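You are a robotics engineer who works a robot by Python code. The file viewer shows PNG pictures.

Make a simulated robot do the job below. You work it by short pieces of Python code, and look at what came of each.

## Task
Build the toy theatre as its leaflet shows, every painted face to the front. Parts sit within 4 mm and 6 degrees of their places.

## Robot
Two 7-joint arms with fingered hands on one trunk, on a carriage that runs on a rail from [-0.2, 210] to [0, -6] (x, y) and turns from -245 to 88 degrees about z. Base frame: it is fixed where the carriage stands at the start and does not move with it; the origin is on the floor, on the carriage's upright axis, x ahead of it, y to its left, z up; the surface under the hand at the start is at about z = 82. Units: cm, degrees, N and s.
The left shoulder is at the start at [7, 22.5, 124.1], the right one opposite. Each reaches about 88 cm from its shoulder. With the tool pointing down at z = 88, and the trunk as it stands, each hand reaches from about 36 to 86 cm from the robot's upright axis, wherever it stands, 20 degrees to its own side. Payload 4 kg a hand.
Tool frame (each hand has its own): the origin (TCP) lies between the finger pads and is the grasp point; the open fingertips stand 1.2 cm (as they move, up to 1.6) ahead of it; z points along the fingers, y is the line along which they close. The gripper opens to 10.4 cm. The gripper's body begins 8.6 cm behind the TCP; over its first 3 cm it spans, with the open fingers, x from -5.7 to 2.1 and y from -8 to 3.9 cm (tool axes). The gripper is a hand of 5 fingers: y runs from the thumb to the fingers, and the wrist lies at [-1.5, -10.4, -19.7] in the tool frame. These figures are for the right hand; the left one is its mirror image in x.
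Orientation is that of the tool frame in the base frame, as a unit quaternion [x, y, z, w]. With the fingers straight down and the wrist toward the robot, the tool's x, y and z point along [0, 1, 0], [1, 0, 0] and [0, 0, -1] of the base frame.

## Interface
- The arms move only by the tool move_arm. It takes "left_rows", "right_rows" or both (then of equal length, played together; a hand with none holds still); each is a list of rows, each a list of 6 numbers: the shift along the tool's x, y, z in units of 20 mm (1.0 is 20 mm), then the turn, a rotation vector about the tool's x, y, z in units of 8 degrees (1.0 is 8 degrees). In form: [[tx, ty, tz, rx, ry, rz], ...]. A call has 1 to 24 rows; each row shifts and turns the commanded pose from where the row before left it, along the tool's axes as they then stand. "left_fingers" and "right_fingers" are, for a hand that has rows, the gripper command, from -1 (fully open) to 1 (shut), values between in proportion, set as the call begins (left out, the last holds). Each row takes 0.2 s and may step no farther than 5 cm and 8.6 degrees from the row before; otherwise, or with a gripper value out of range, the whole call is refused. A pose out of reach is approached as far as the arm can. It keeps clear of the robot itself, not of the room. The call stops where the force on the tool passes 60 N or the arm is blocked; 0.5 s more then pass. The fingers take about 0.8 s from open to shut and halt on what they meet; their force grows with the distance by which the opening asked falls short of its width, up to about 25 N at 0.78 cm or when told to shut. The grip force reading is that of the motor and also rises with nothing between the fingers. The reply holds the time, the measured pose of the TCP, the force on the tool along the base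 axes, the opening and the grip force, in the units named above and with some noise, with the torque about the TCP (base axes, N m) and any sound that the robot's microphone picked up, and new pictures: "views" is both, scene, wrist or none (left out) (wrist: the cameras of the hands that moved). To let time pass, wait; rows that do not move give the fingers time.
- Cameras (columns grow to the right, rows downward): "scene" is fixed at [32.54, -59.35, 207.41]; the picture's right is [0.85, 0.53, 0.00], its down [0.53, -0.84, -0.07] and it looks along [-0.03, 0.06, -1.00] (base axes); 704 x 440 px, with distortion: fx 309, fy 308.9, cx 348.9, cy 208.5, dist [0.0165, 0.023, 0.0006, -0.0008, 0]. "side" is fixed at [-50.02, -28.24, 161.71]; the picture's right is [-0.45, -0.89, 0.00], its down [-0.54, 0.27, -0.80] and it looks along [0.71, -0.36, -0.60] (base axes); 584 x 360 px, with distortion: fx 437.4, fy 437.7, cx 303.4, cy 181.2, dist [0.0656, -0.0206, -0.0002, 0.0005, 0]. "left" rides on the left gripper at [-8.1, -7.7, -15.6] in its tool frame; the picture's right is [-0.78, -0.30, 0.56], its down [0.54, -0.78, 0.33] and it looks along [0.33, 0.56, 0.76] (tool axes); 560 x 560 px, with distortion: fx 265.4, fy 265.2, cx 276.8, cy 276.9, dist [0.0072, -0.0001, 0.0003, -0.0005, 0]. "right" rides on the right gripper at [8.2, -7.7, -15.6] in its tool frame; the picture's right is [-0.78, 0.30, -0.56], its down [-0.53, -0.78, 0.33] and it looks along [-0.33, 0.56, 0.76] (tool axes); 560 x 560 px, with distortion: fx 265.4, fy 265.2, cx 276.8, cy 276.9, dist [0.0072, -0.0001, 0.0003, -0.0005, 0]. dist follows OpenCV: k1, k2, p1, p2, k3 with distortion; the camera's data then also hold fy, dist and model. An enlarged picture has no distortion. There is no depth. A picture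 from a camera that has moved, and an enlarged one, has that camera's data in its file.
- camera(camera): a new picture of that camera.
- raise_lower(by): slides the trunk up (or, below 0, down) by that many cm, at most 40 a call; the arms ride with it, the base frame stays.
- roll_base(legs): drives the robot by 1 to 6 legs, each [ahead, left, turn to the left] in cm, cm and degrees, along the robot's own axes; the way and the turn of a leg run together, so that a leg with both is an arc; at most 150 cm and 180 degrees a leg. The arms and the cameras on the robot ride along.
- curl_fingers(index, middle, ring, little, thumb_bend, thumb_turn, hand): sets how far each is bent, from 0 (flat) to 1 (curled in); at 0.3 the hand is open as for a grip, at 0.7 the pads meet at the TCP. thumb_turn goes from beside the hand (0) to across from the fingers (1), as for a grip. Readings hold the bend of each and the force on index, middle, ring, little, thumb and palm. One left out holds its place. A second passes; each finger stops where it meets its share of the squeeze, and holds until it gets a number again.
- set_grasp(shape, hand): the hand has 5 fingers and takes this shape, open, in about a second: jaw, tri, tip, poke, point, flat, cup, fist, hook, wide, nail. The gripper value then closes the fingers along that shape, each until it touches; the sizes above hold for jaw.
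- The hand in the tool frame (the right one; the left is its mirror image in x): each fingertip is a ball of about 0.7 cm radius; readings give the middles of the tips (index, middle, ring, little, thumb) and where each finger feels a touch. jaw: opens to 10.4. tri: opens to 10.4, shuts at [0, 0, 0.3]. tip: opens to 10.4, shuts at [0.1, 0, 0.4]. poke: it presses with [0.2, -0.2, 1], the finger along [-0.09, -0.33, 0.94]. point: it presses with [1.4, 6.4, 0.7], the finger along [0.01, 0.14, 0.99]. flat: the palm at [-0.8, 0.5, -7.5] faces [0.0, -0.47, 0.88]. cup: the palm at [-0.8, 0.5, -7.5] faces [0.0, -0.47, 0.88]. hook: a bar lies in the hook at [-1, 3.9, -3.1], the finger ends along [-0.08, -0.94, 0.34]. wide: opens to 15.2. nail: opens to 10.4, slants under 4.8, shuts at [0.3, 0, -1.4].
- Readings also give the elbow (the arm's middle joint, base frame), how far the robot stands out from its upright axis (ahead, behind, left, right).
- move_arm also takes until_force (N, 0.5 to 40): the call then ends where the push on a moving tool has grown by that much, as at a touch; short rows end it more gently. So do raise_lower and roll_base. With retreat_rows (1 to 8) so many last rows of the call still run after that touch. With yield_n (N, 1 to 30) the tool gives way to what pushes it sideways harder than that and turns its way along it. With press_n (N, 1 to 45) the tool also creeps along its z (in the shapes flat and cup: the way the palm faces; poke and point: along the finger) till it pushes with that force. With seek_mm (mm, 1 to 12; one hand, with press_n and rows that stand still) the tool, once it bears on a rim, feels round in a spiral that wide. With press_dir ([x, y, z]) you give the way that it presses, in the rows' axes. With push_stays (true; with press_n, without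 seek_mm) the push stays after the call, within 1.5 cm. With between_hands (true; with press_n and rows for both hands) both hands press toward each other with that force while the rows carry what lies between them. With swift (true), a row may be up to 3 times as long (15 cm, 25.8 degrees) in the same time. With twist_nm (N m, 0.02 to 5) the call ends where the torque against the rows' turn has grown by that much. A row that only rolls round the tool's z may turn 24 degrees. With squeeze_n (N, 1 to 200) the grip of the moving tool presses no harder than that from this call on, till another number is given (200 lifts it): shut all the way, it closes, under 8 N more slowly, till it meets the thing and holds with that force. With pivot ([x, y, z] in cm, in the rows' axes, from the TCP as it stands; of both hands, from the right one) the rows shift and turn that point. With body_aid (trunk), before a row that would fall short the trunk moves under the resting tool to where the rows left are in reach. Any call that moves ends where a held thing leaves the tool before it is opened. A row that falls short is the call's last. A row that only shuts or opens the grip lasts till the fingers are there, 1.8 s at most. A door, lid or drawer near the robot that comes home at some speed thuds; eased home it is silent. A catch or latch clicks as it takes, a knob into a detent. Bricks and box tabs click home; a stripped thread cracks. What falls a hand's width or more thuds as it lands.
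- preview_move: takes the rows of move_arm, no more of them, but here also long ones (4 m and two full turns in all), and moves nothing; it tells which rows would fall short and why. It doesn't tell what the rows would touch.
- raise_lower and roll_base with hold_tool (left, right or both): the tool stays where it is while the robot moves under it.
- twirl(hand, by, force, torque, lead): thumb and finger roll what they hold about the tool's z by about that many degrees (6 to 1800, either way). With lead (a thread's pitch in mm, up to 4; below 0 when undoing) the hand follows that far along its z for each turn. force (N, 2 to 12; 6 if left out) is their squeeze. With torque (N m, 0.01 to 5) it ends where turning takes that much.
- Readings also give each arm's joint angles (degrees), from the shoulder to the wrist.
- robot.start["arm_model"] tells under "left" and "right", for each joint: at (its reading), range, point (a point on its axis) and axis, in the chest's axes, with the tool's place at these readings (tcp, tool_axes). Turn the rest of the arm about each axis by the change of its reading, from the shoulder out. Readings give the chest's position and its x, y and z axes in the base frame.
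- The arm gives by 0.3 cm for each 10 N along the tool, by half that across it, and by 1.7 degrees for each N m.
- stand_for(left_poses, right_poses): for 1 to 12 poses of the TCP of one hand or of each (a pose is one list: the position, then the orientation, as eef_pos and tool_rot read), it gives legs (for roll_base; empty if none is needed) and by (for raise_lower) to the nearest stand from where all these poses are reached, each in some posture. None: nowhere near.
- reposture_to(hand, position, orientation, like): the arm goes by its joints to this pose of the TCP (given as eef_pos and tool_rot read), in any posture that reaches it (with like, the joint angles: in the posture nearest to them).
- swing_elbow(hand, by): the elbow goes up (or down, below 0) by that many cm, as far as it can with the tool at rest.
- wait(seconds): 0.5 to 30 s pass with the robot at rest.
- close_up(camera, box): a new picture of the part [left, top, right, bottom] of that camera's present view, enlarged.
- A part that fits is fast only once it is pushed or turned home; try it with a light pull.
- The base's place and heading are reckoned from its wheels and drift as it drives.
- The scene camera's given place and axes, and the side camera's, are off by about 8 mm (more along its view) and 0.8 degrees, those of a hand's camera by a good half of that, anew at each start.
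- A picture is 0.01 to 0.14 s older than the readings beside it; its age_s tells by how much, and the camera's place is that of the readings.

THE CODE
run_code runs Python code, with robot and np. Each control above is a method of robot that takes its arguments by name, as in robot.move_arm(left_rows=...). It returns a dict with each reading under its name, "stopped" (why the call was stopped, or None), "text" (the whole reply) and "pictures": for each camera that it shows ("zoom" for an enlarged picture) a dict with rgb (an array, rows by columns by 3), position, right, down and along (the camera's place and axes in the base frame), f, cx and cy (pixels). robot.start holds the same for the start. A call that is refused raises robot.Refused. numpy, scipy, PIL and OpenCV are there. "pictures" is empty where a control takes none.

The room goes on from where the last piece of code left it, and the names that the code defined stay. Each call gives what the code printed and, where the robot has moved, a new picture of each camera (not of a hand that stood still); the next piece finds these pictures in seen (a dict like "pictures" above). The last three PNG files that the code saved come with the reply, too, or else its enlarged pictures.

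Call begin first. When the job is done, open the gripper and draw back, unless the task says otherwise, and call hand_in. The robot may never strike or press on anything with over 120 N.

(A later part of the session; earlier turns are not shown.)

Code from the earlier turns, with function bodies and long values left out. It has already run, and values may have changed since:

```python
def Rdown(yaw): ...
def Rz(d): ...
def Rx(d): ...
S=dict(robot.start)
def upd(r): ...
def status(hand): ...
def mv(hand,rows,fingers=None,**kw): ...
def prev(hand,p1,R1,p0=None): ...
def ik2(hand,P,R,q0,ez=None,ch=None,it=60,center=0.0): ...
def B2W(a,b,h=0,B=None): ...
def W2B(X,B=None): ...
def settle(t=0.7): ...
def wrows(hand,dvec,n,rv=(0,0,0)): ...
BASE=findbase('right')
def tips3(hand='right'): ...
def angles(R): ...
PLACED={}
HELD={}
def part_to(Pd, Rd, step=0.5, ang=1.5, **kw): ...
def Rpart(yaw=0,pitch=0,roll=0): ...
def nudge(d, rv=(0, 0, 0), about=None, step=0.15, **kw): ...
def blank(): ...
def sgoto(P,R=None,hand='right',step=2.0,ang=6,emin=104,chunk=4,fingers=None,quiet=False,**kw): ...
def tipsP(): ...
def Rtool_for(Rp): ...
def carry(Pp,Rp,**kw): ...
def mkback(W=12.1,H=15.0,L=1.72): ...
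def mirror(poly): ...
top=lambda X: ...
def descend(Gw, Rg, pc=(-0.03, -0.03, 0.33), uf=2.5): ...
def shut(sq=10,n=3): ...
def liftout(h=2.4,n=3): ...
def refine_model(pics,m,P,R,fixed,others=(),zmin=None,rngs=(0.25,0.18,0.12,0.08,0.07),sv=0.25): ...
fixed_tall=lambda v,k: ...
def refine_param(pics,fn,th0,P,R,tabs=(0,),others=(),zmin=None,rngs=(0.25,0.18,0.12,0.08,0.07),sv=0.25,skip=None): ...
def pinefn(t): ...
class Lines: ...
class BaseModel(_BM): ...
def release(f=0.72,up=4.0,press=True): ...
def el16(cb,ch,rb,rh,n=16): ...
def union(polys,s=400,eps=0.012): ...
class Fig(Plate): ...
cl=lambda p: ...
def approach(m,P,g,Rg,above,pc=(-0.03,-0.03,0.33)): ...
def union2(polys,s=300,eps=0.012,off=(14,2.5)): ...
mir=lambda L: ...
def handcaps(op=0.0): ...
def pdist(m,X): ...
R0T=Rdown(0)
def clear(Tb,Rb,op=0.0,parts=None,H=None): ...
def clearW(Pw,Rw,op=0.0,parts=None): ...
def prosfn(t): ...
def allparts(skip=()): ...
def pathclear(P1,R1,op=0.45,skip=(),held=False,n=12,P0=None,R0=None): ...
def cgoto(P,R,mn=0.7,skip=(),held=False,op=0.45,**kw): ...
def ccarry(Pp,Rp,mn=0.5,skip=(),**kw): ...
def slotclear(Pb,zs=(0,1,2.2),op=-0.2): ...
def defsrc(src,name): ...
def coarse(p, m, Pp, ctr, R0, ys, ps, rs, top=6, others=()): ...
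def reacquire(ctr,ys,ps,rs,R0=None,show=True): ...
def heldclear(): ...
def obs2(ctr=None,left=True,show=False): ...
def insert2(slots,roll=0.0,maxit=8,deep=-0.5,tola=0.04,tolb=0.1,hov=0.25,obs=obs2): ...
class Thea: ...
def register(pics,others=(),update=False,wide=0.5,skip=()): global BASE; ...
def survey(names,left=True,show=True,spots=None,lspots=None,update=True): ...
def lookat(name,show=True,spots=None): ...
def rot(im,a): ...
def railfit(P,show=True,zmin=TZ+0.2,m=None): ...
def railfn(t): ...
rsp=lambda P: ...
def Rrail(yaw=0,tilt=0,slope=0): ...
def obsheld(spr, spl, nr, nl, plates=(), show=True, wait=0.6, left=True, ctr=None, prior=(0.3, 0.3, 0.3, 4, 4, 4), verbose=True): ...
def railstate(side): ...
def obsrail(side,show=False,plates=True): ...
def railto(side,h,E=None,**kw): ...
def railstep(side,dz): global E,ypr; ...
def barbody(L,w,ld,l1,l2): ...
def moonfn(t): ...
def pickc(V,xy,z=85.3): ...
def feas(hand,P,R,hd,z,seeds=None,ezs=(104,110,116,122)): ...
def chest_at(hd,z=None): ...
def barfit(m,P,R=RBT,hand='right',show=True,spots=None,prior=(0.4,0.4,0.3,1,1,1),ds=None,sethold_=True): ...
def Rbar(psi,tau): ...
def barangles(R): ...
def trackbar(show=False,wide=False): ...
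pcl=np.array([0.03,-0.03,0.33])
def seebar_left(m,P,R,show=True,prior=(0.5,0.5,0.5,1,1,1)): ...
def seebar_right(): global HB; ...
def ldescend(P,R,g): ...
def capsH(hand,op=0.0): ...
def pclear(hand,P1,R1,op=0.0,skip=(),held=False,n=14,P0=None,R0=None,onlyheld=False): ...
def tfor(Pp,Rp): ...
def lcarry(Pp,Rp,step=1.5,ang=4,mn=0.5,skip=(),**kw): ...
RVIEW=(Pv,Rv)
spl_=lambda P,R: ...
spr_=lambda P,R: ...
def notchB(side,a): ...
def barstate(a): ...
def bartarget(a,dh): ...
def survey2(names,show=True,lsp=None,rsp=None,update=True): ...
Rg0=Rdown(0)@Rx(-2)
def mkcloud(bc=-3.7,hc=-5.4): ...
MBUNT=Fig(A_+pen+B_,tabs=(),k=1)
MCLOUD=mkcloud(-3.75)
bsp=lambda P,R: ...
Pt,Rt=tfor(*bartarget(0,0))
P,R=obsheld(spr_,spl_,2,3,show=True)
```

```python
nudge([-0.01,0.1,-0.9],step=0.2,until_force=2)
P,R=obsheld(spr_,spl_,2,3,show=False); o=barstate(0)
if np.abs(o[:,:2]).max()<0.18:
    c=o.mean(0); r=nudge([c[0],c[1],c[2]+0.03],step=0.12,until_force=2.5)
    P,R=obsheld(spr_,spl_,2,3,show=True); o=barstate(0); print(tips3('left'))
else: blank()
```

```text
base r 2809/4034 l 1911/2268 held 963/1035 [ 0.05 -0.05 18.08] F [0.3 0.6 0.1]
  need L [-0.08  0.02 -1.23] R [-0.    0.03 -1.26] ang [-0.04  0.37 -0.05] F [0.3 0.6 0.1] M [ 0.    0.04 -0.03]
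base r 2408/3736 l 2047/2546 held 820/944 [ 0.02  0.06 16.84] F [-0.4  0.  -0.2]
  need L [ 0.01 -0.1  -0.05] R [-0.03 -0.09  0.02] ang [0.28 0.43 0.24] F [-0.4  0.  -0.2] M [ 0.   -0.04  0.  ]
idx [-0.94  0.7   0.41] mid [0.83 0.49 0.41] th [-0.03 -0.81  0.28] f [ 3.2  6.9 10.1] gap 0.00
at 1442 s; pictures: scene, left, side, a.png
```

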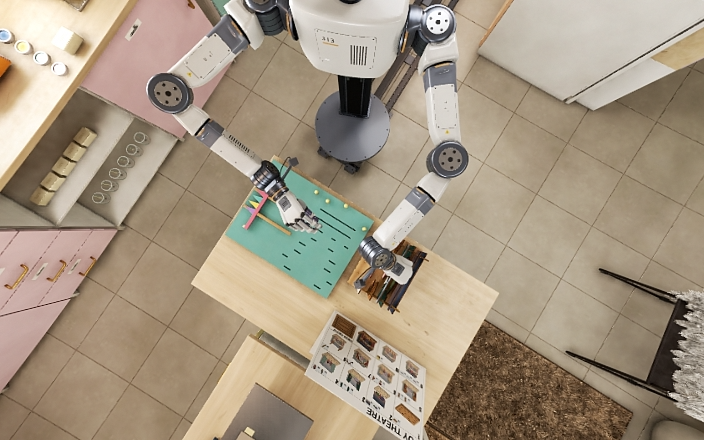

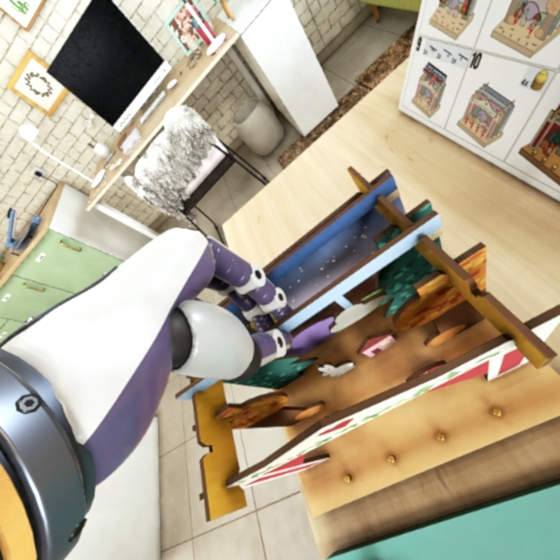

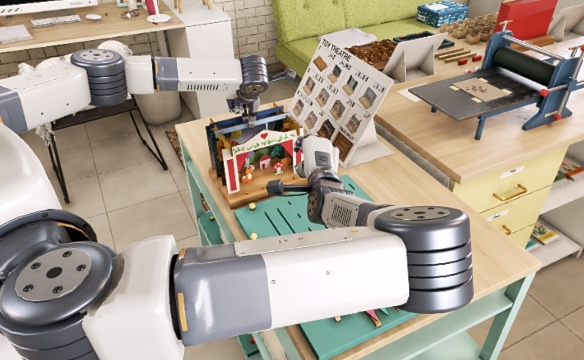

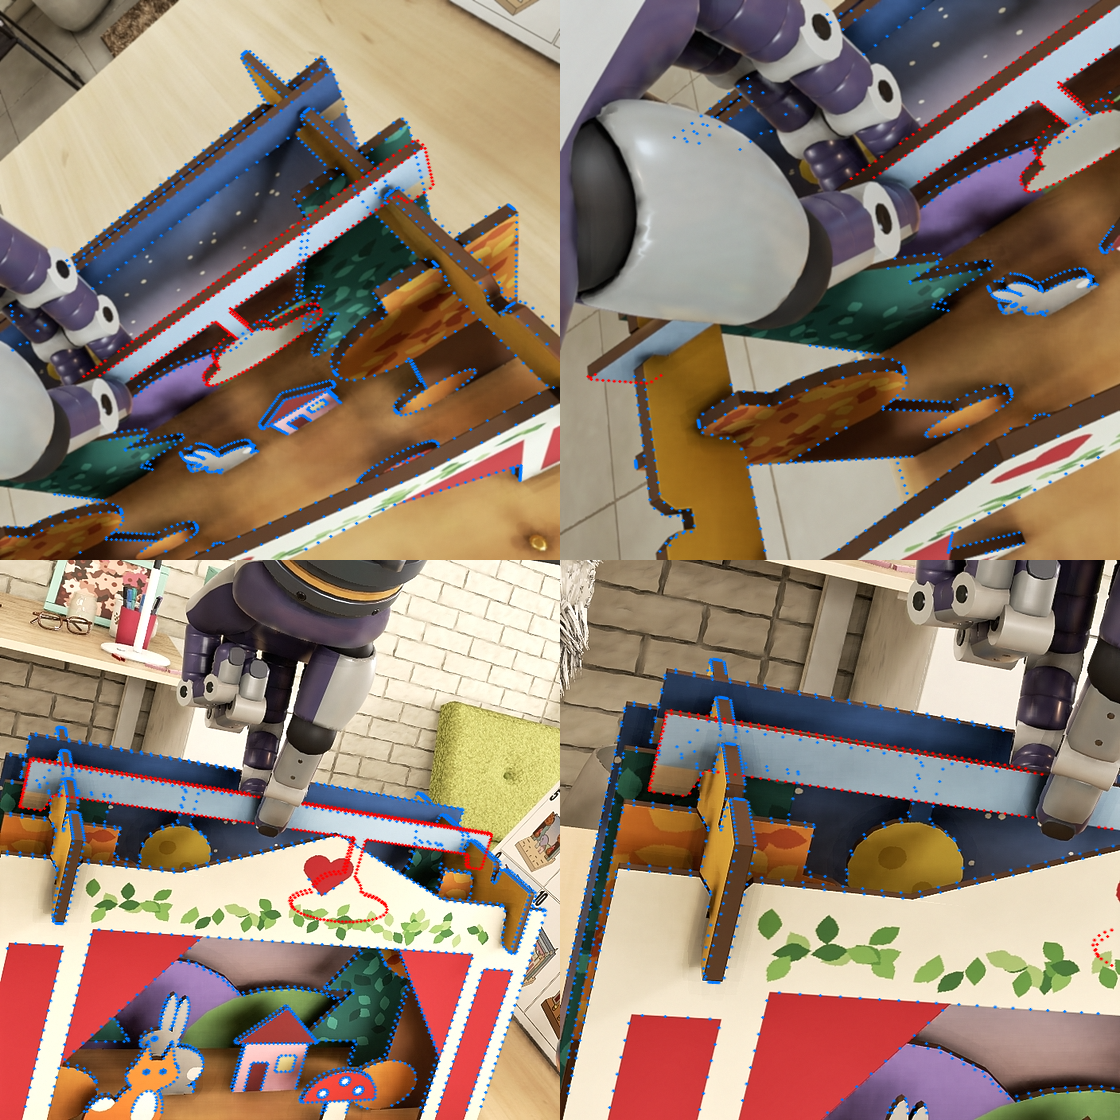

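```python
nudge([0,0,-0.04],until_force=2)
mv('left',[[0]*6]*5,fingers=0.74); settle(0.6); print(tips3('left'),status('left'))
r=mv('left',wrows('left',[0,0,2.4],8),until_force=2.0); print(status('left'))
r=mv('left',wrows('left',[0,0,4],5),until_force=2.5); print(status('left'))
PLACED['cloud']=(MCLOUD,W2B(HELD['P']),Rz(-BASE[3])@HELD['Rw'])
settle(1.0); survey2(('cloud','moon'))
```

```text
idx [-0.93  1.38  0.45] mid [0.93 1.43 0.36] th [-0.02 -1.49  0.29] f [0. 0. 0.] gap 1.24 left p=[ 52.74 -63.95 100.89] F=[0.8 0.  0.6] M=[-0.02 -0.03 -0.02] gap=1.24 ff=0.1 q=[ 84.  19. -93.  52.  48. -88. 100.]
left p=[ 52.87 -63.89 103.09] F=[-0.1 -0.6  0.5] M=[-0.02  0.01 -0.01] gap=1.24 ff=0.2 q=[ 85.  20. -92.  52.  48. -90.  99.]
left p=[ 52.7  -63.86 107.32] F=[0.  0.2 0.2] M=[-0.02  0.01 -0.02] gap=1.24 ff=0.1 q=[ 89.  20. -92.  54.  50. -93.  97.]
base [ 52.6  -64.92  84.53   1.06] l 2725/3754 r 2046/2471
  cloud [ 0.03  0.04 16.81] [-0.05  0.24  0.12] 1194/1411
  moon [ 4.54  0.03 16.8 ] [ 0.21 -0.04  0.09] 910/1052
at 1450 s; pictures: scene, left, side, a.png
```

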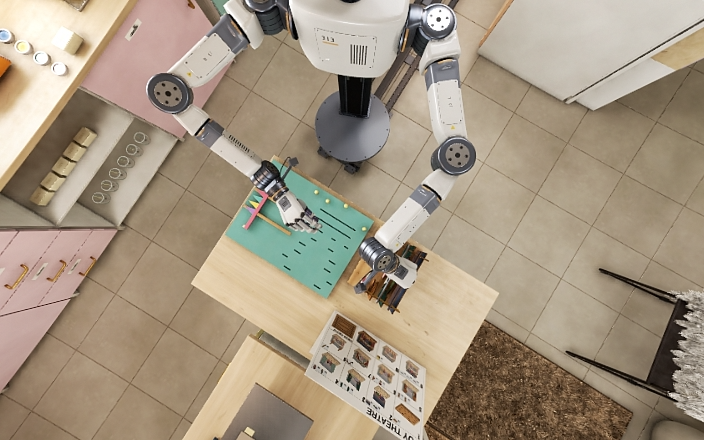

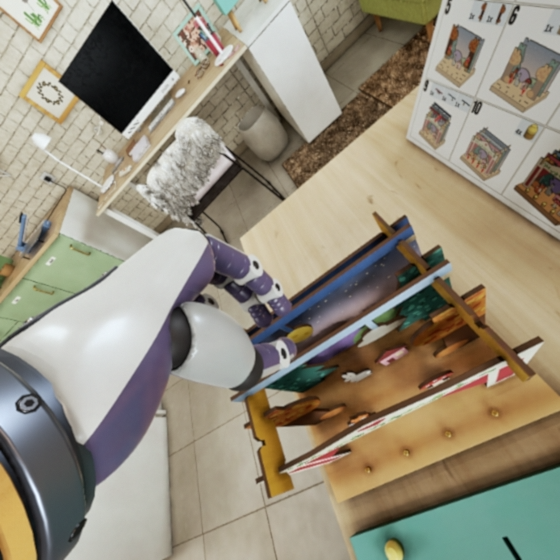

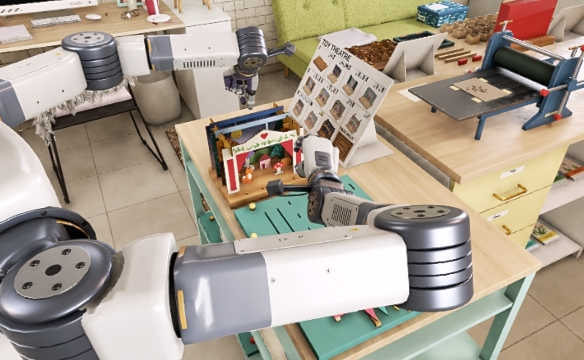

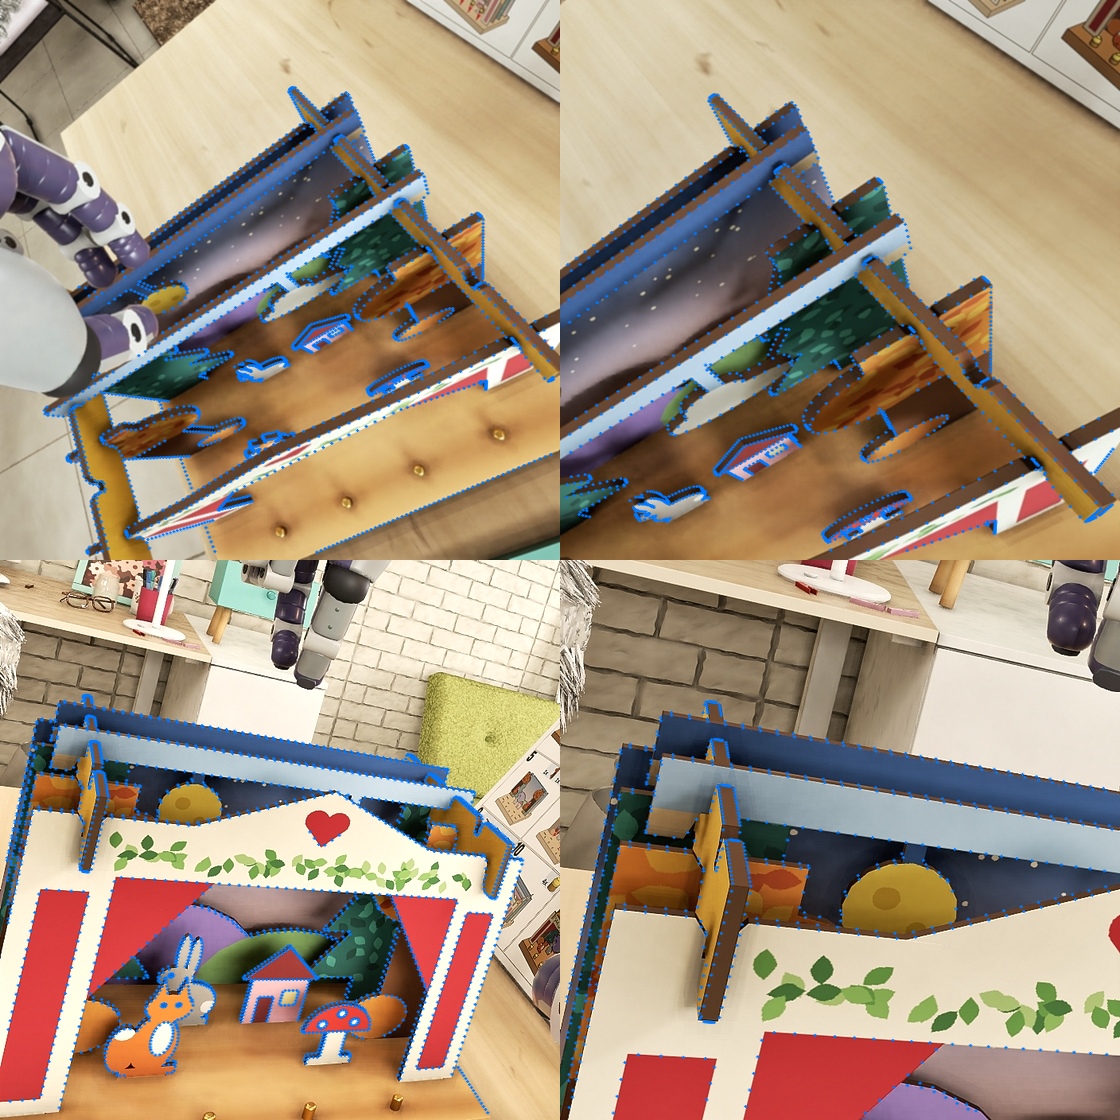

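```python
Pd,Rd=bartarget(-4.5,0)
for b in (2,3,4,4.5,5,5.5,6):
    out=[]
    for lean in (-4,0,4):
        Rl=Rd@R0T@Rx(lean); Pl=Pd+Rd@[0,b,-0.7]-Rl@pcl
        out.append((lean,clear(W2B(Pl),Rz(-BASE[3])@Rl,H=capsH('left',-0.2))[0],clear(W2B(Pl),Rz(-BASE[3])@Rl,H=capsH('left',0.5))[:2]))
    print(b,out)
sgoto([4,-72,102],Rdown(-5)@Rx(15),emin=106,fingers=0.52)
sgoto([-3.4,-76.9,96],Rg0,emin=106)
sgoto([40,-61,108],Rdown(-10)@Rx(6),hand='left',chunk=8,fingers=0.68)
sgoto([-3.4,-76.9,90.5],Rg0,emin=106)
```

```text
2 [(-4, (-0.08, 'pros', 12), [(-0.55, 'pros', 12), (0.98, 'cloud', 4)]), (0, (0.02, 'pros', 12), [(-0.44, 'pros', 12), (0.79, 'cloud', 4)]), (4, (0.13, 'pros', 12), [(-0.4, 'pros', 12), (0.59, 'cloud', 4)])]
3 [(-4, (0.15, 'pros', 12), [(-0.43, 'pros', 12), (0.99, 'cloud', 4)]), (0, (0.26, 'pros', 12), [(-0.33, 'pros', 12), (0.79, 'cloud', 4)]), (4, (0.32, 'pros', 12), [(-0.23, 'pros', 12), (0.59, 'cloud', 4)])]
4 [(-4, (0.37, 'pros', 12), [(-0.18, 'pros', 12), (0.99, 'cloud', 4)]), (0, (0.44, 'pros', 12), [(-0.15, 'pros', 12), (0.79, 'cloud', 4)]), (4, (0.51, 'pros', 12), [(-0.1, 'pros', 12), (0.6, 'cloud', 4)])]
4.5 [(-4, (0.49, 'pros', 12), [(-0.1, 'pros', 12), (0.99, 'cloud', 4)]), (0, (0.56, 'pros', 12), [(-0.05, 'pros', 12), (0.79, 'cloud', 4)]), (4, (0.6, 'pros', 12), [(0.01, 'pros', 12), (0.6, 'cloud', 4)])]
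5 [(-4, (0.62, 'pros', 12), [(0.01, 'pros', 12), (0.99, 'cloud', 4)]), (0, (0.65, 'pros', 12), [(0.08, 'pros', 12), (0.79, 'cloud', 4)]), (4, (0.68, 'pros', 12), [(0.15, 'pros', 12), (0.6, 'cloud', 4)])]
5.5 [(-4, (0.72, 'pros', 12), [(0.16, 'pros', 12), (0.99, 'cloud', 4)]), (0, (0.75, 'pros', 12), [(0.23, 'pros', 12), (0.79, 'cloud', 4)]), (4, (0.78, 'pros', 12), [(0.31, 'pros', 12), (0.6, 'cloud', 4)])]
6 [(-4, (0.83, 'pros', 12), [(0.32, 'pros', 12), (0.9, 'treeL', 3)]), (0, (0.86, 'pros', 12), [(0.4, 'pros', 12), (0.79, 'cloud', 4)]), (4, (0.9, 'pros', 12), [(0.48, 'pros', 12), (0.6, 'cloud', 4)])]
right p=[  3.91 -71.91 102.07] F=[ 0.6 -0.4 -1.2] M=[-0.01  0.02 -0.02] gap=2.41 ff=0.1 q=[ 116.   27. -148.   76.  -30.   42.  129.] elbow [-20.9, -53.15, 139.83] err 0.15 0.3
right p=[ -3.46 -77.04  95.93] F=[-0.8  0.5 -0.5] M=[ 0.    0.   -0.01] gap=2.41 ff=0.0 q=[  92.   47. -118.   63.  -34.   50.  103.] elbow [-29.96, -53.02, 127.36] err 0.17 0.2
left p=[ 39.91 -61.02 107.92] F=[ 0.8 -0.7  0.4] M=[-0.04 -0.01  0.01] gap=1.42 ff=0.1 q=[  89.   22.  -86.   74.   58. -103.  106.] elbow [46.02, -29.38, 127.12] err 0.12 0.7
right p=[ -3.44 -76.86  90.58] F=[ 0.  -0.4 -0.4] M=[ 0.03 -0.01 -0.02] gap=2.41 ff=0.0 q=[  84.   44. -115.   57.  -32.   49.   98.] elbow [-28.69, -53.27, 124.08] err 0.10 0.3
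at 1459 s; pictures: scene, right, left, side
```

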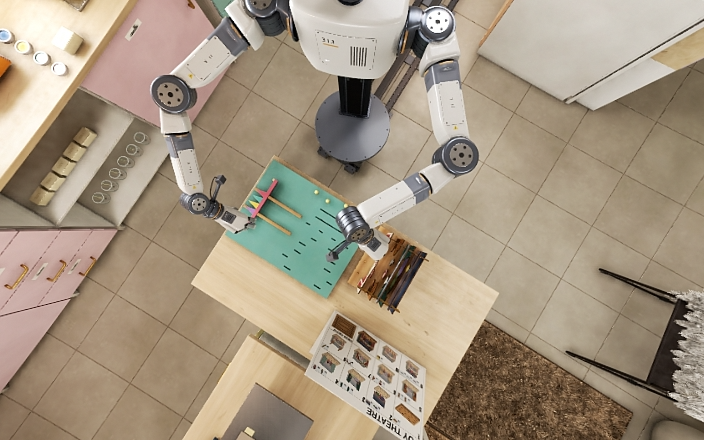

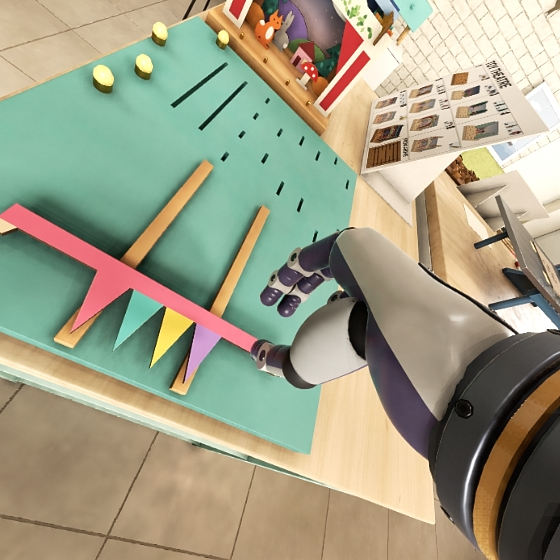

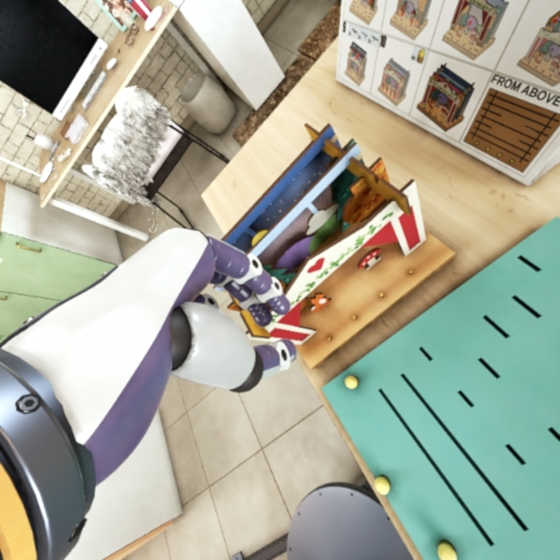

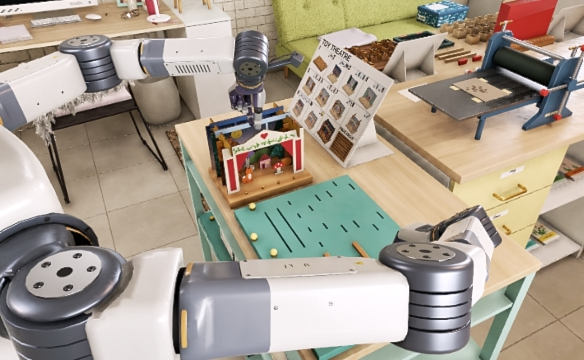

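```python
HELD['hand']='right'
csp=[(np.array([-3.5,-63,85.3]),6.5),(np.array([-5.5,-73,85.3]),6)]
P,R=barfit(MBUNT,[-2.66,-70.03,85.32],show=False,spots=csp,prior=(0.4,0.4,0.1,1,1,1))
descend(P+R@[0,-6.8,-0.7]+[0,0,1.5],Rg0,(0,0,0.36))
P,R=barfit(MBUNT,P,R,show=True,spots=csp,prior=(0.4,0.4,0.1,1,1,1)); print(np.round(tipsP()[[0,1,4]],2).tolist()); print(status('right'))
```

```text
bar [ -2.66 -69.95  85.19] [-0.17  0.5  -0.15] inl 613/621 sd [0.01 0.   0.02]
bar [ -2.66 -69.85  85.2 ] [-0.12  0.56 -0.2 ] inl 604/613 sd [0.01 0.   0.02]
[[-1.62, -5.86, 1.28], [-1.56, -7.73, 1.34], [-1.4, -6.78, -2.75]]
right p=[ -3.4  -76.66  87.23] F=[-0.5  0.2 -0.3] M=[ 0.   -0.02  0.02] gap=2.41 ff=0.1 q=[  79.   42. -113.   53.  -31.   48.   94.]
at 1462 s; pictures: scene, right, side, a.png
```

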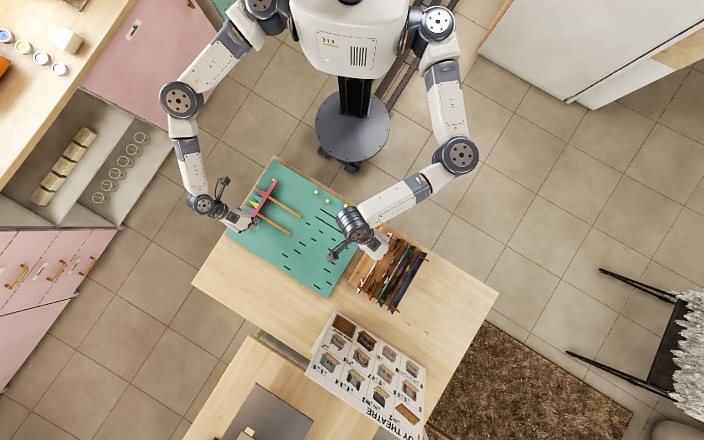

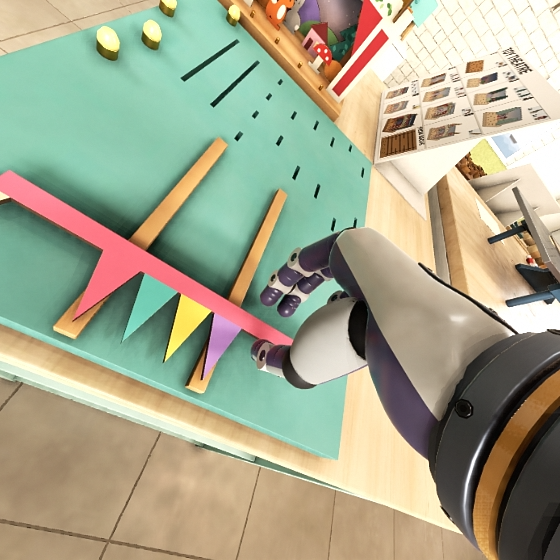

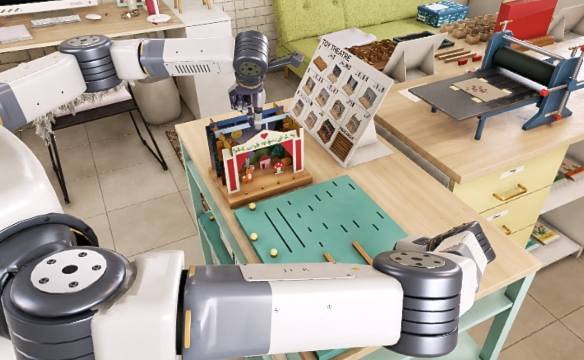

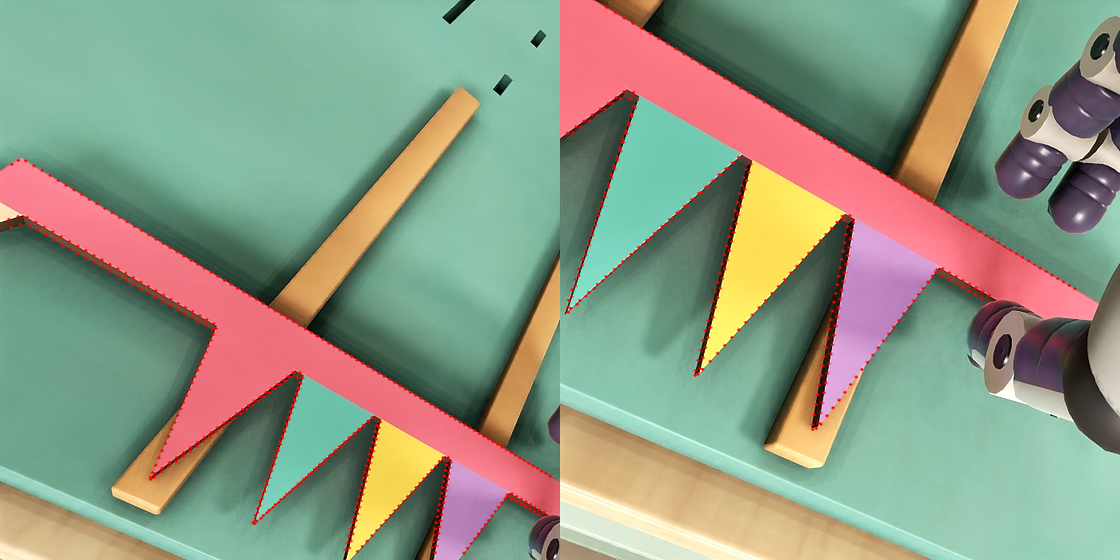

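```python
mv('right',wrows('right',[0.03,0,-1.3],5),until_force=1.5)
r=mv('right',wrows('right',[0,0,-0.9],9),until_force=1.5); settle(0.5); print(status('right'))
P,R=barfit(MBUNT,P,R,show=False,spots=csp,prior=(0.4,0.4,0.1,1,1,1)); print(np.round(tipsP()[[0,1,4]],2).tolist())
mv('right',wrows('right',[0,0,0.2],2)); settle(0.5); print(status('right'))
P,R=barfit(MBUNT,P,R,show=False,spots=csp,prior=(0.4,0.4,0.1,1,1,1)); print(np.round(tipsP()[[0,1,4]],2).tolist()); blank()
```

```text
STOPPED: stopped in row 6 (right hand): the force on the tool changed by as much as was asked; the commanded pose now lies on the row's line, as far along as the tool got
right p=[ -3.3  -76.69  85.63] F=[0.2 0.4 0. ] M=[-0.01 -0.01 -0.02] gap=2.47 ff=0.1 q=[  76.   41. -112.   50.  -30.   48.   92.]
bar [ -2.65 -69.91  85.41] [-0.17  0.46 -0.03] inl 614/622 sd [0.01 0.01 0.02]
[[0.03, -5.83, 1.29], [0.1, -7.7, 1.35], [0.18, -6.72, -2.75]]
right p=[ -3.35 -76.64  85.83] F=[-0.9  0.  -0.7] M=[-0.04 -0.01 -0.01] gap=2.44 ff=0.1 q=[  77.   41. -112.   51.  -30.   48.   92.]
bar [ -2.65 -69.94  85.21] [-0.06  0.34 -0.09] inl 605/622 sd [0.01 0.01 0.02]
[[-0.14, -5.84, 1.26], [-0.07, -7.71, 1.32], [0.06, -6.69, -2.73]]
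at 1467 s; pictures: scene, right, side, a.png
```

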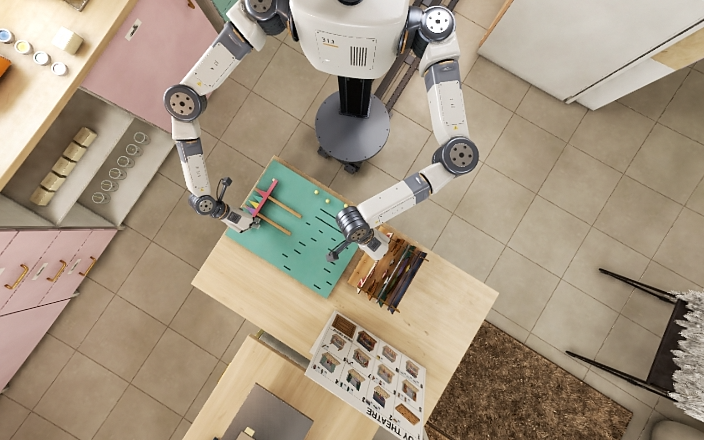

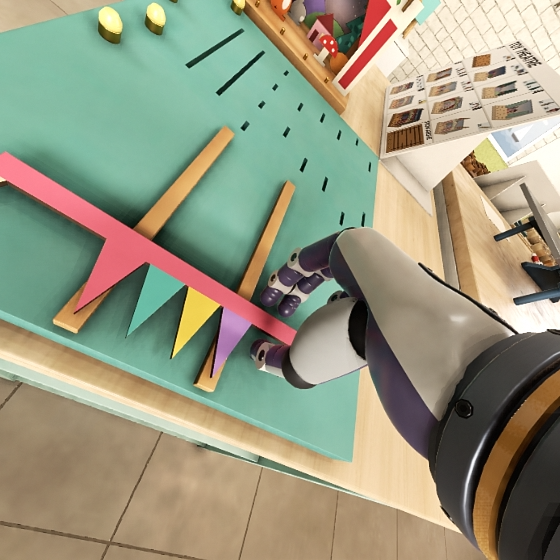

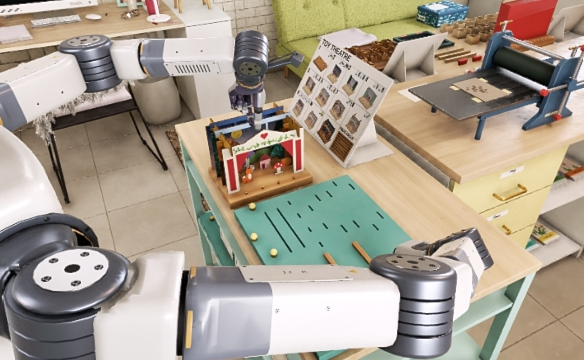

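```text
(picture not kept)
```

```python
mv('right',wrows('right',[0,0,-0.18],2)); settle(0.5); print(status('right'))
P,R=barfit(MBUNT,P,R,show=False,spots=csp,prior=(0.4,0.4,0.1,1,1,1)); print(np.round(tipsP()[[0,1,4]],2).tolist())
mv('right',[[0]*6]*6,fingers=1.0,squeeze_n=7)
for i in range(3): settle(0.5); print(tips3())
P,R=trackbar()
mv('right',wrows('right',[0,0,1.0],5),until_force=4); settle(0.6)
P,R=trackbar(show=True); print(status('right'))
```

```text
right p=[ -3.33 -76.72  85.57] F=[0.  0.2 0.2] M=[ 0.01 -0.01 -0.02] gap=2.44 ff=0.0 q=[  76.   41. -112.   50.  -30.   48.   92.]
bar [ -2.57 -69.99  85.24] [-0.16  0.48 -0.09] inl 615/630 sd [0.01 0.01 0.02]
[[0.04, -5.85, 1.28], [0.11, -7.72, 1.34], [0.25, -6.69, -2.71]]
idx [0.86 1.16 0.35] mid [-0.86  1.12  0.4 ] th [-0.05 -1.33  0.35] f [3.1 3.3 6.5] gap 1.04
idx [0.86 1.16 0.35] mid [-0.86  1.12  0.4 ] th [-0.05 -1.33  0.35] f [3.  3.4 6.4] gap 1.04
idx [0.86 1.16 0.35] mid [-0.86  1.12  0.4 ] th [-0.05 -1.33  0.35] f [3.1 3.4 6.5] gap 1.04
bar [ -2.52 -70.01  85.25] [-162.24   88.94 -161.68] inl 578/597 grip turn [-0.5 -3.2  0.2] tips [[0.12, -5.87, 0.47], [0.18, -7.59, 0.44], [0.26, -6.8, -2.01]] [3.1 3.4 6.5]
bar [ -2.56 -69.94  86.06] [-116.01   87.4  -115.1 ] inl 574/600 grip turn [-0.8 -3.3  2.2] tips [[0.08, -5.86, 0.45], [0.2, -7.58, 0.44], [0.26, -6.8, -2.02]] [3.1 3.3 6.4]
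right p=[ -3.38 -76.63  86.55] F=[0.2 1.  0.7] M=[-0.03 -0.01  0.  ] gap=1.04 ff=6.3 q=[  78.   42. -112.   52.  -31.   48.   93.]
at 1474 s; pictures: scene, right, side, a.png
```

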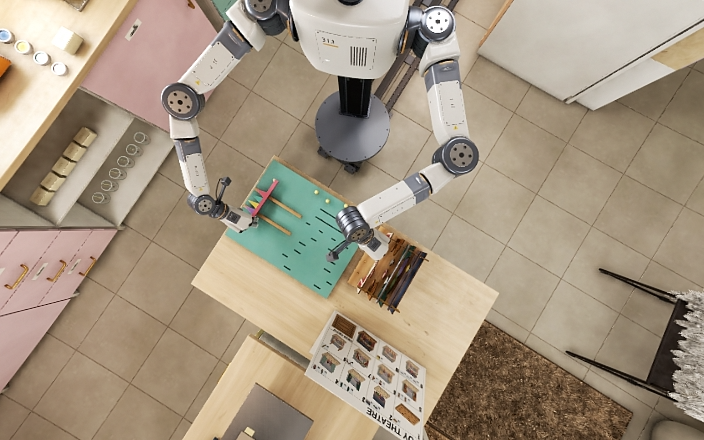

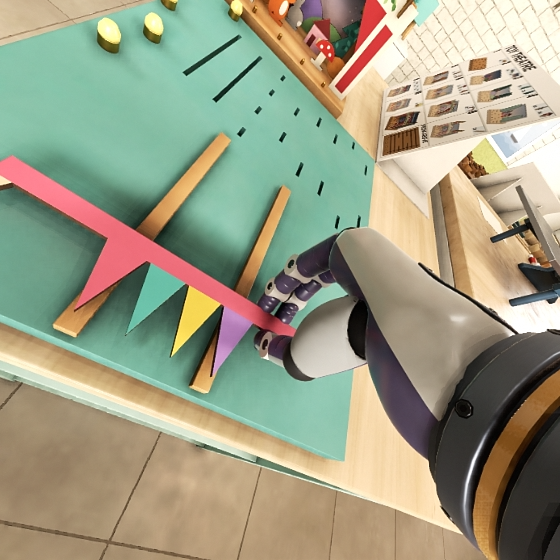

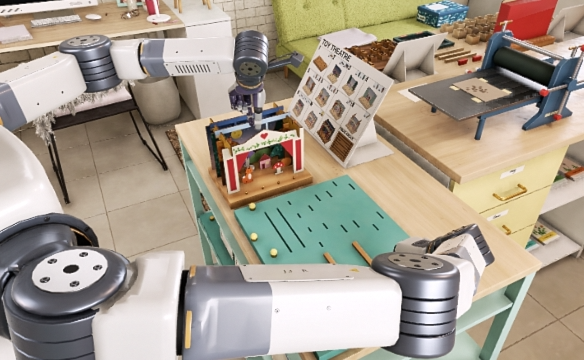

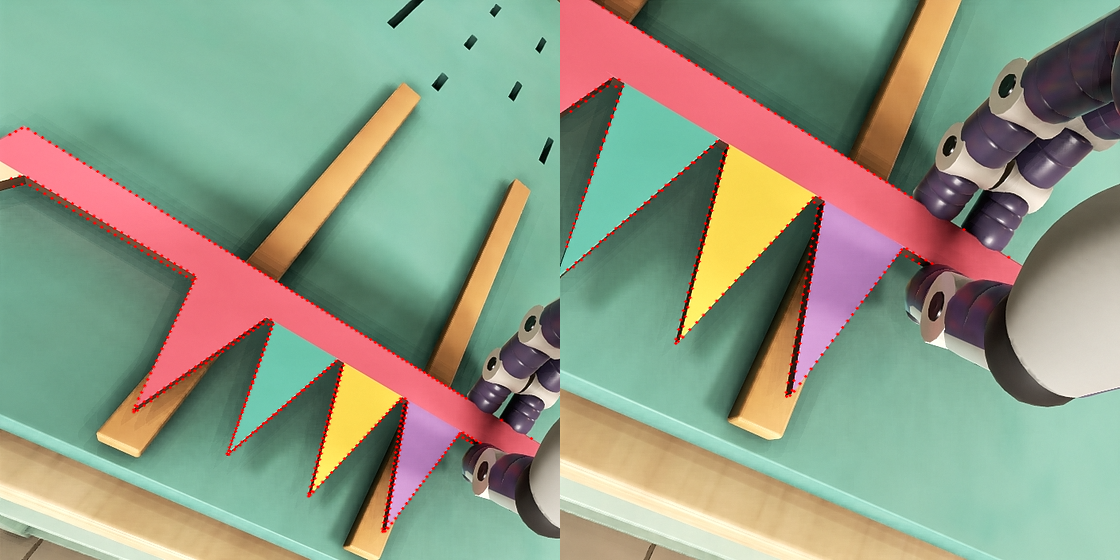

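```python
mv('right',wrows('right',[1,0,4.0],8),until_force=4); settle(0.5); P,R=trackbar()
for w in (([10,-69,95],Rbar(-12,70)),([16,-68,99],Rbar(-26,48)),([19,-68,101],Rbar(-38,31))):
    t=prev('right',*tfor(*w)); print(t[:60])
    if not t.startswith('every row'): print(t); break
    carry(*w,step=1.5,ang=4,emin=98); settle(0.5); P,R=trackbar()
HB=dict(HELD); blank()
```

```text
bar [ -1.56 -70.09  89.92] [-75.35  85.95 -74.12] inl 565/569 grip turn [-1.1 -1.   4.2] tips [[0.06, -5.81, 0.59], [0.29, -7.65, 0.46], [0.26, -6.81, -1.97]] [3.2 3.5 6.7]
every row is in reach
right fingertips at the last pose, as 
right p=[  7.93 -75.34  95.03] F=[ 0.4  0.2 -0.1] M=[-0.04  0.01 -0.02] gap=1.16 ff=6.5 q=[  78.   44. -103.   66.  -23.   34.  100.] elbow [-28.88, -52.92, 121.88] err 0.20 0.2
bar [  9.97 -68.91  95.19] [-7.37 70.8   4.14] inl 600/602 grip turn [-1.  -1.8  2.7] tips [[0.08, -5.79, 0.55], [0.14, -7.67, 0.55], [0.26, -6.79, -1.98]] [3.2 2.9 6.2]
every row is in reach
right fingertips at the last pose, as 
right p=[ 12.54 -73.86  98.43] F=[-0.8 -0.3  0.6] M=[-0.01  0.    0.03] gap=1.15 ff=7.2 q=[ 50.  48. -68.  83. -12.  11.  76.] elbow [-32.65, -48.07, 113.04] err 0.23 0.4
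bar [ 15.89 -67.95  98.79] [-25.06  48.18  -1.17] inl 591/597 grip turn [ 0.5 -2.2  2.1] tips [[0.06, -5.82, 0.6], [0.22, -7.66, 0.51], [0.27, -6.74, -1.98]] [2.9 3.4 6.4]
every row is in reach
right fingertips at the last pose, as 
right p=[ 14.6  -73.07 100.62] F=[ 0.1 -0.3 -0.4] M=[-0.04 -0.02 -0.01] gap=1.15 ff=7.3 q=[ 21.  29. -29.  89. -18.   6.  55.] elbow [-27.36, -38.56, 100.0] err 0.17 0.4
bar [ 19.22 -68.17 101.06] [-39.08  31.78   0.57] inl 591/601 grip turn [-0.4 -2.9  2.8] tips [[0.15, -5.92, 0.55], [0.19, -7.67, 0.5], [0.26, -6.79, -2.01]] [2.7 3.2 5.9]
at 1485 s; pictures: scene, right, side, a.png
```

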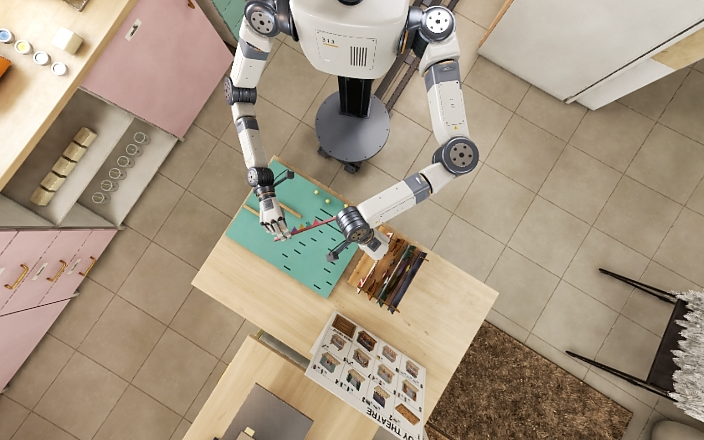

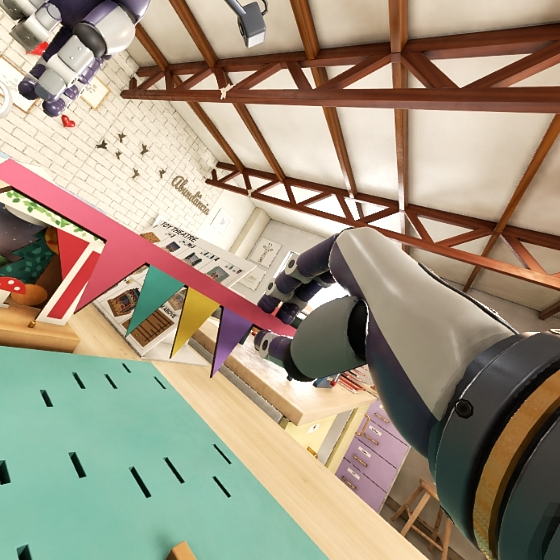

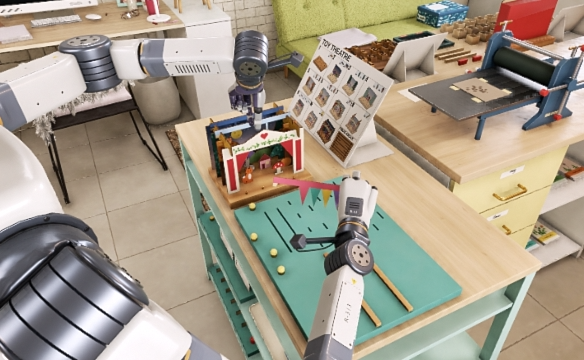

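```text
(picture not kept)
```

```python
GL=R0T@Rx(-3)
gL=np.array([0,6.0,-0.72]); Rl=R@GL; Pl=P+R@(gL+[0,0,4.5])-Rl@pcl
print(Pl,ik2('left',Pl,Rl,S['left_joint angles'],ez=125)); print(prev('left',Pl,Rl)[:100])
sgoto(Pl+[3,1,2.5],Rl,hand='left',chunk=8,fingers=0.66,until_force=4)
sgoto(Pl,Rl,hand='left',step=1,chunk=8,until_force=3); settle(0.5)
P,R=seebar_right(); P1,R1=seebar_left(MBUNT,P,R)
```

```text
[ 24.67 -64.96 104.6 ] (array([ 85.2 ,   5.34, -81.19,  54.47,  73.13, -92.46,  75.69]), np.float64(7.89096804243548e-05), array([ 37.77, -34.5 , 125.  ]))
every row is in reach
left fingertips at the last pose, as now bent (base frame): [[24.9, -66.4, 103
left p=[ 27.45 -64.02 107.04] F=[ 0.5  0.6 -0.1] M=[ 0.    0.01 -0.02] gap=1.56 ff=0.0 q=[ 86.   9. -78.  58.  72. -96.  74.] elbow [39.83, -33.49, 125.43] err 0.23 0.1
left p=[ 24.88 -65.04 104.64] F=[-0.6 -0.3 -0.2] M=[0.   0.01 0.03] gap=1.56 ff=0.1 q=[ 85.   5. -80.  54.  72. -93.  75.] elbow [37.54, -34.38, 124.72] err 0.23 0.1
bar [ 19.19 -68.17 100.97] [-39.16  31.    -0.38] inl 586/599 grip turn [ 0.5 -2.2  2.8] tips [[0.14, -5.91, 0.55], [0.17, -7.66, 0.47], [0.2, -6.81, -2.02]] [2.8 3.6 6.5]
left sees [ 19.12 -68.2  101.08] diff [-0.09 -0.07  0.08] [-0.06 -0.96  0.21] inl 490/501 tips [[2.01, 5.14, 4.0], [2.05, 6.85, 4.1], [-1.33, 6.02, 4.0]]
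at 1493 s; pictures: scene, left, side, a.png
```

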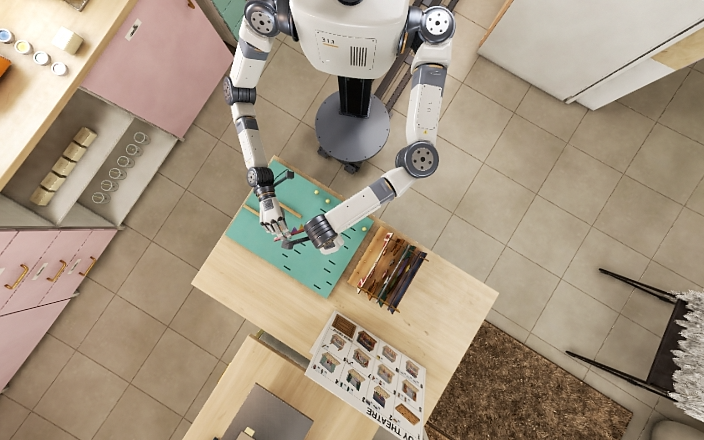

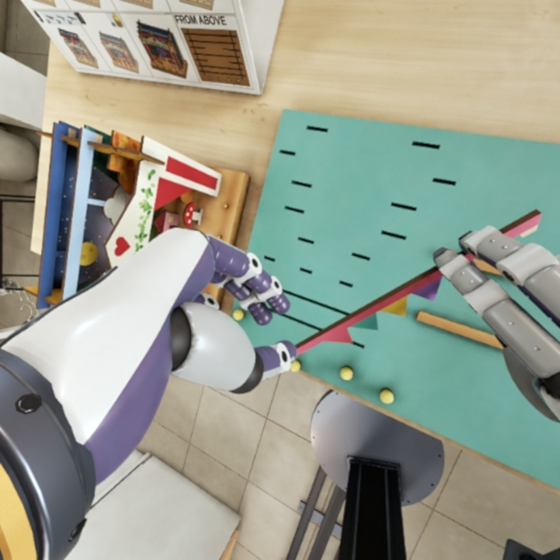

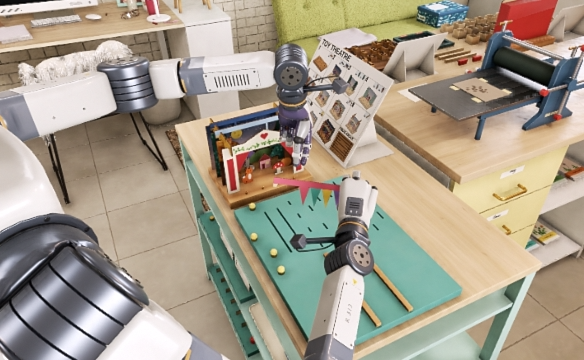

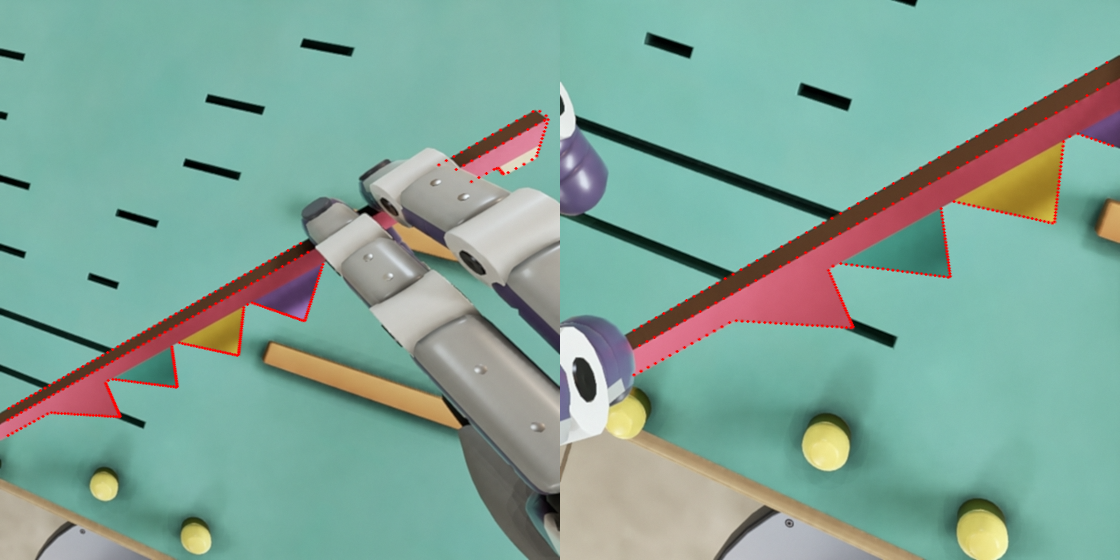

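```python
ldescend(P1,R1,gL+[0.12,0,0])
P,R=seebar_right(); P1,R1=seebar_left(MBUNT,P,R,show=False); print(tips3('left'),status('left')); blank()
```

```text
bar [ 19.25 -68.2  101.05] [-39.25  30.98   0.41] inl 581/591 grip turn [-0.3 -2.1  2.9] tips [[0.14, -5.92, 0.53], [0.18, -7.67, 0.48], [0.1, -6.73, -1.96]] [3.1 3.3 6.4]
left sees [ 19.2  -68.11 101.26] diff [-0.18  0.04  0.13] [ 0.24 -0.99  0.29] inl 502/527 tips [[1.66, 5.22, -0.91], [1.69, 6.94, -0.87], [-1.68, 6.09, -1.02]]
idx [-0.81  1.59  0.44] mid [0.9  1.63 0.37] th [ 0.06 -1.75  0.37] f [0.1 0.1 0.1] gap 1.56 left p=[ 22.78 -63.34 100.68] F=[-0.3  0.5  0.7] M=[ 0.01 -0.01  0.01] gap=1.56 ff=0.1 q=[ 80.   7. -81.  63.  68. -91.  82.]
at 1497 s; pictures: scene, left, side, a.png
```

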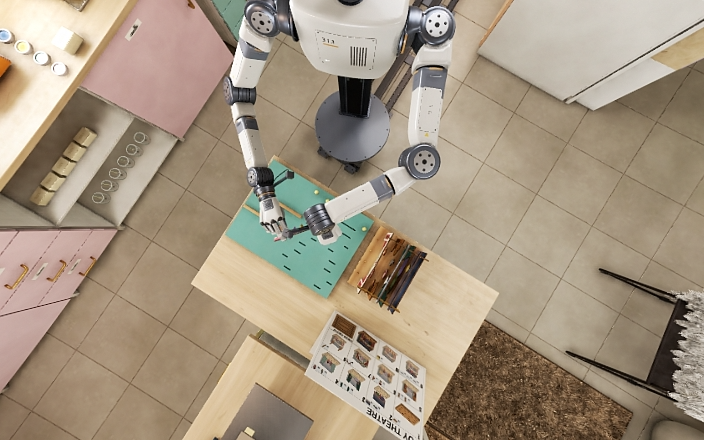

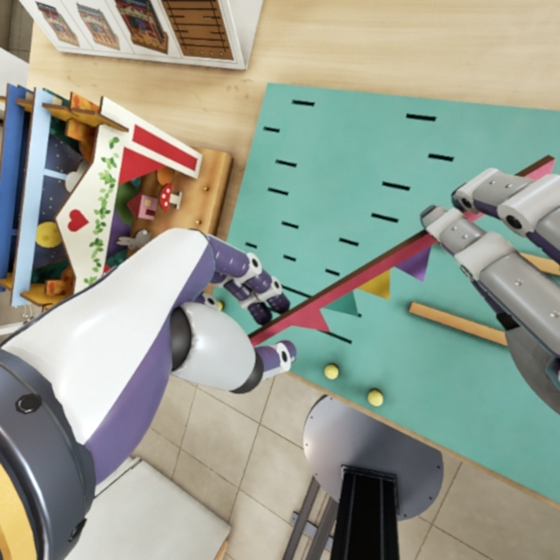

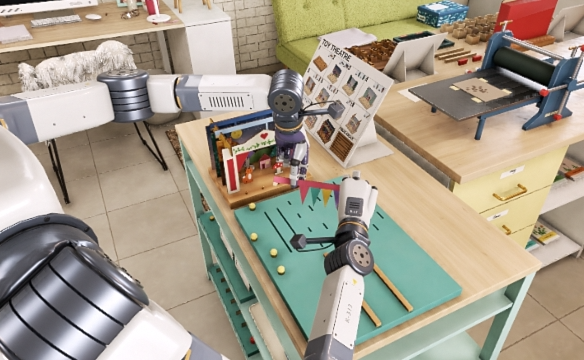

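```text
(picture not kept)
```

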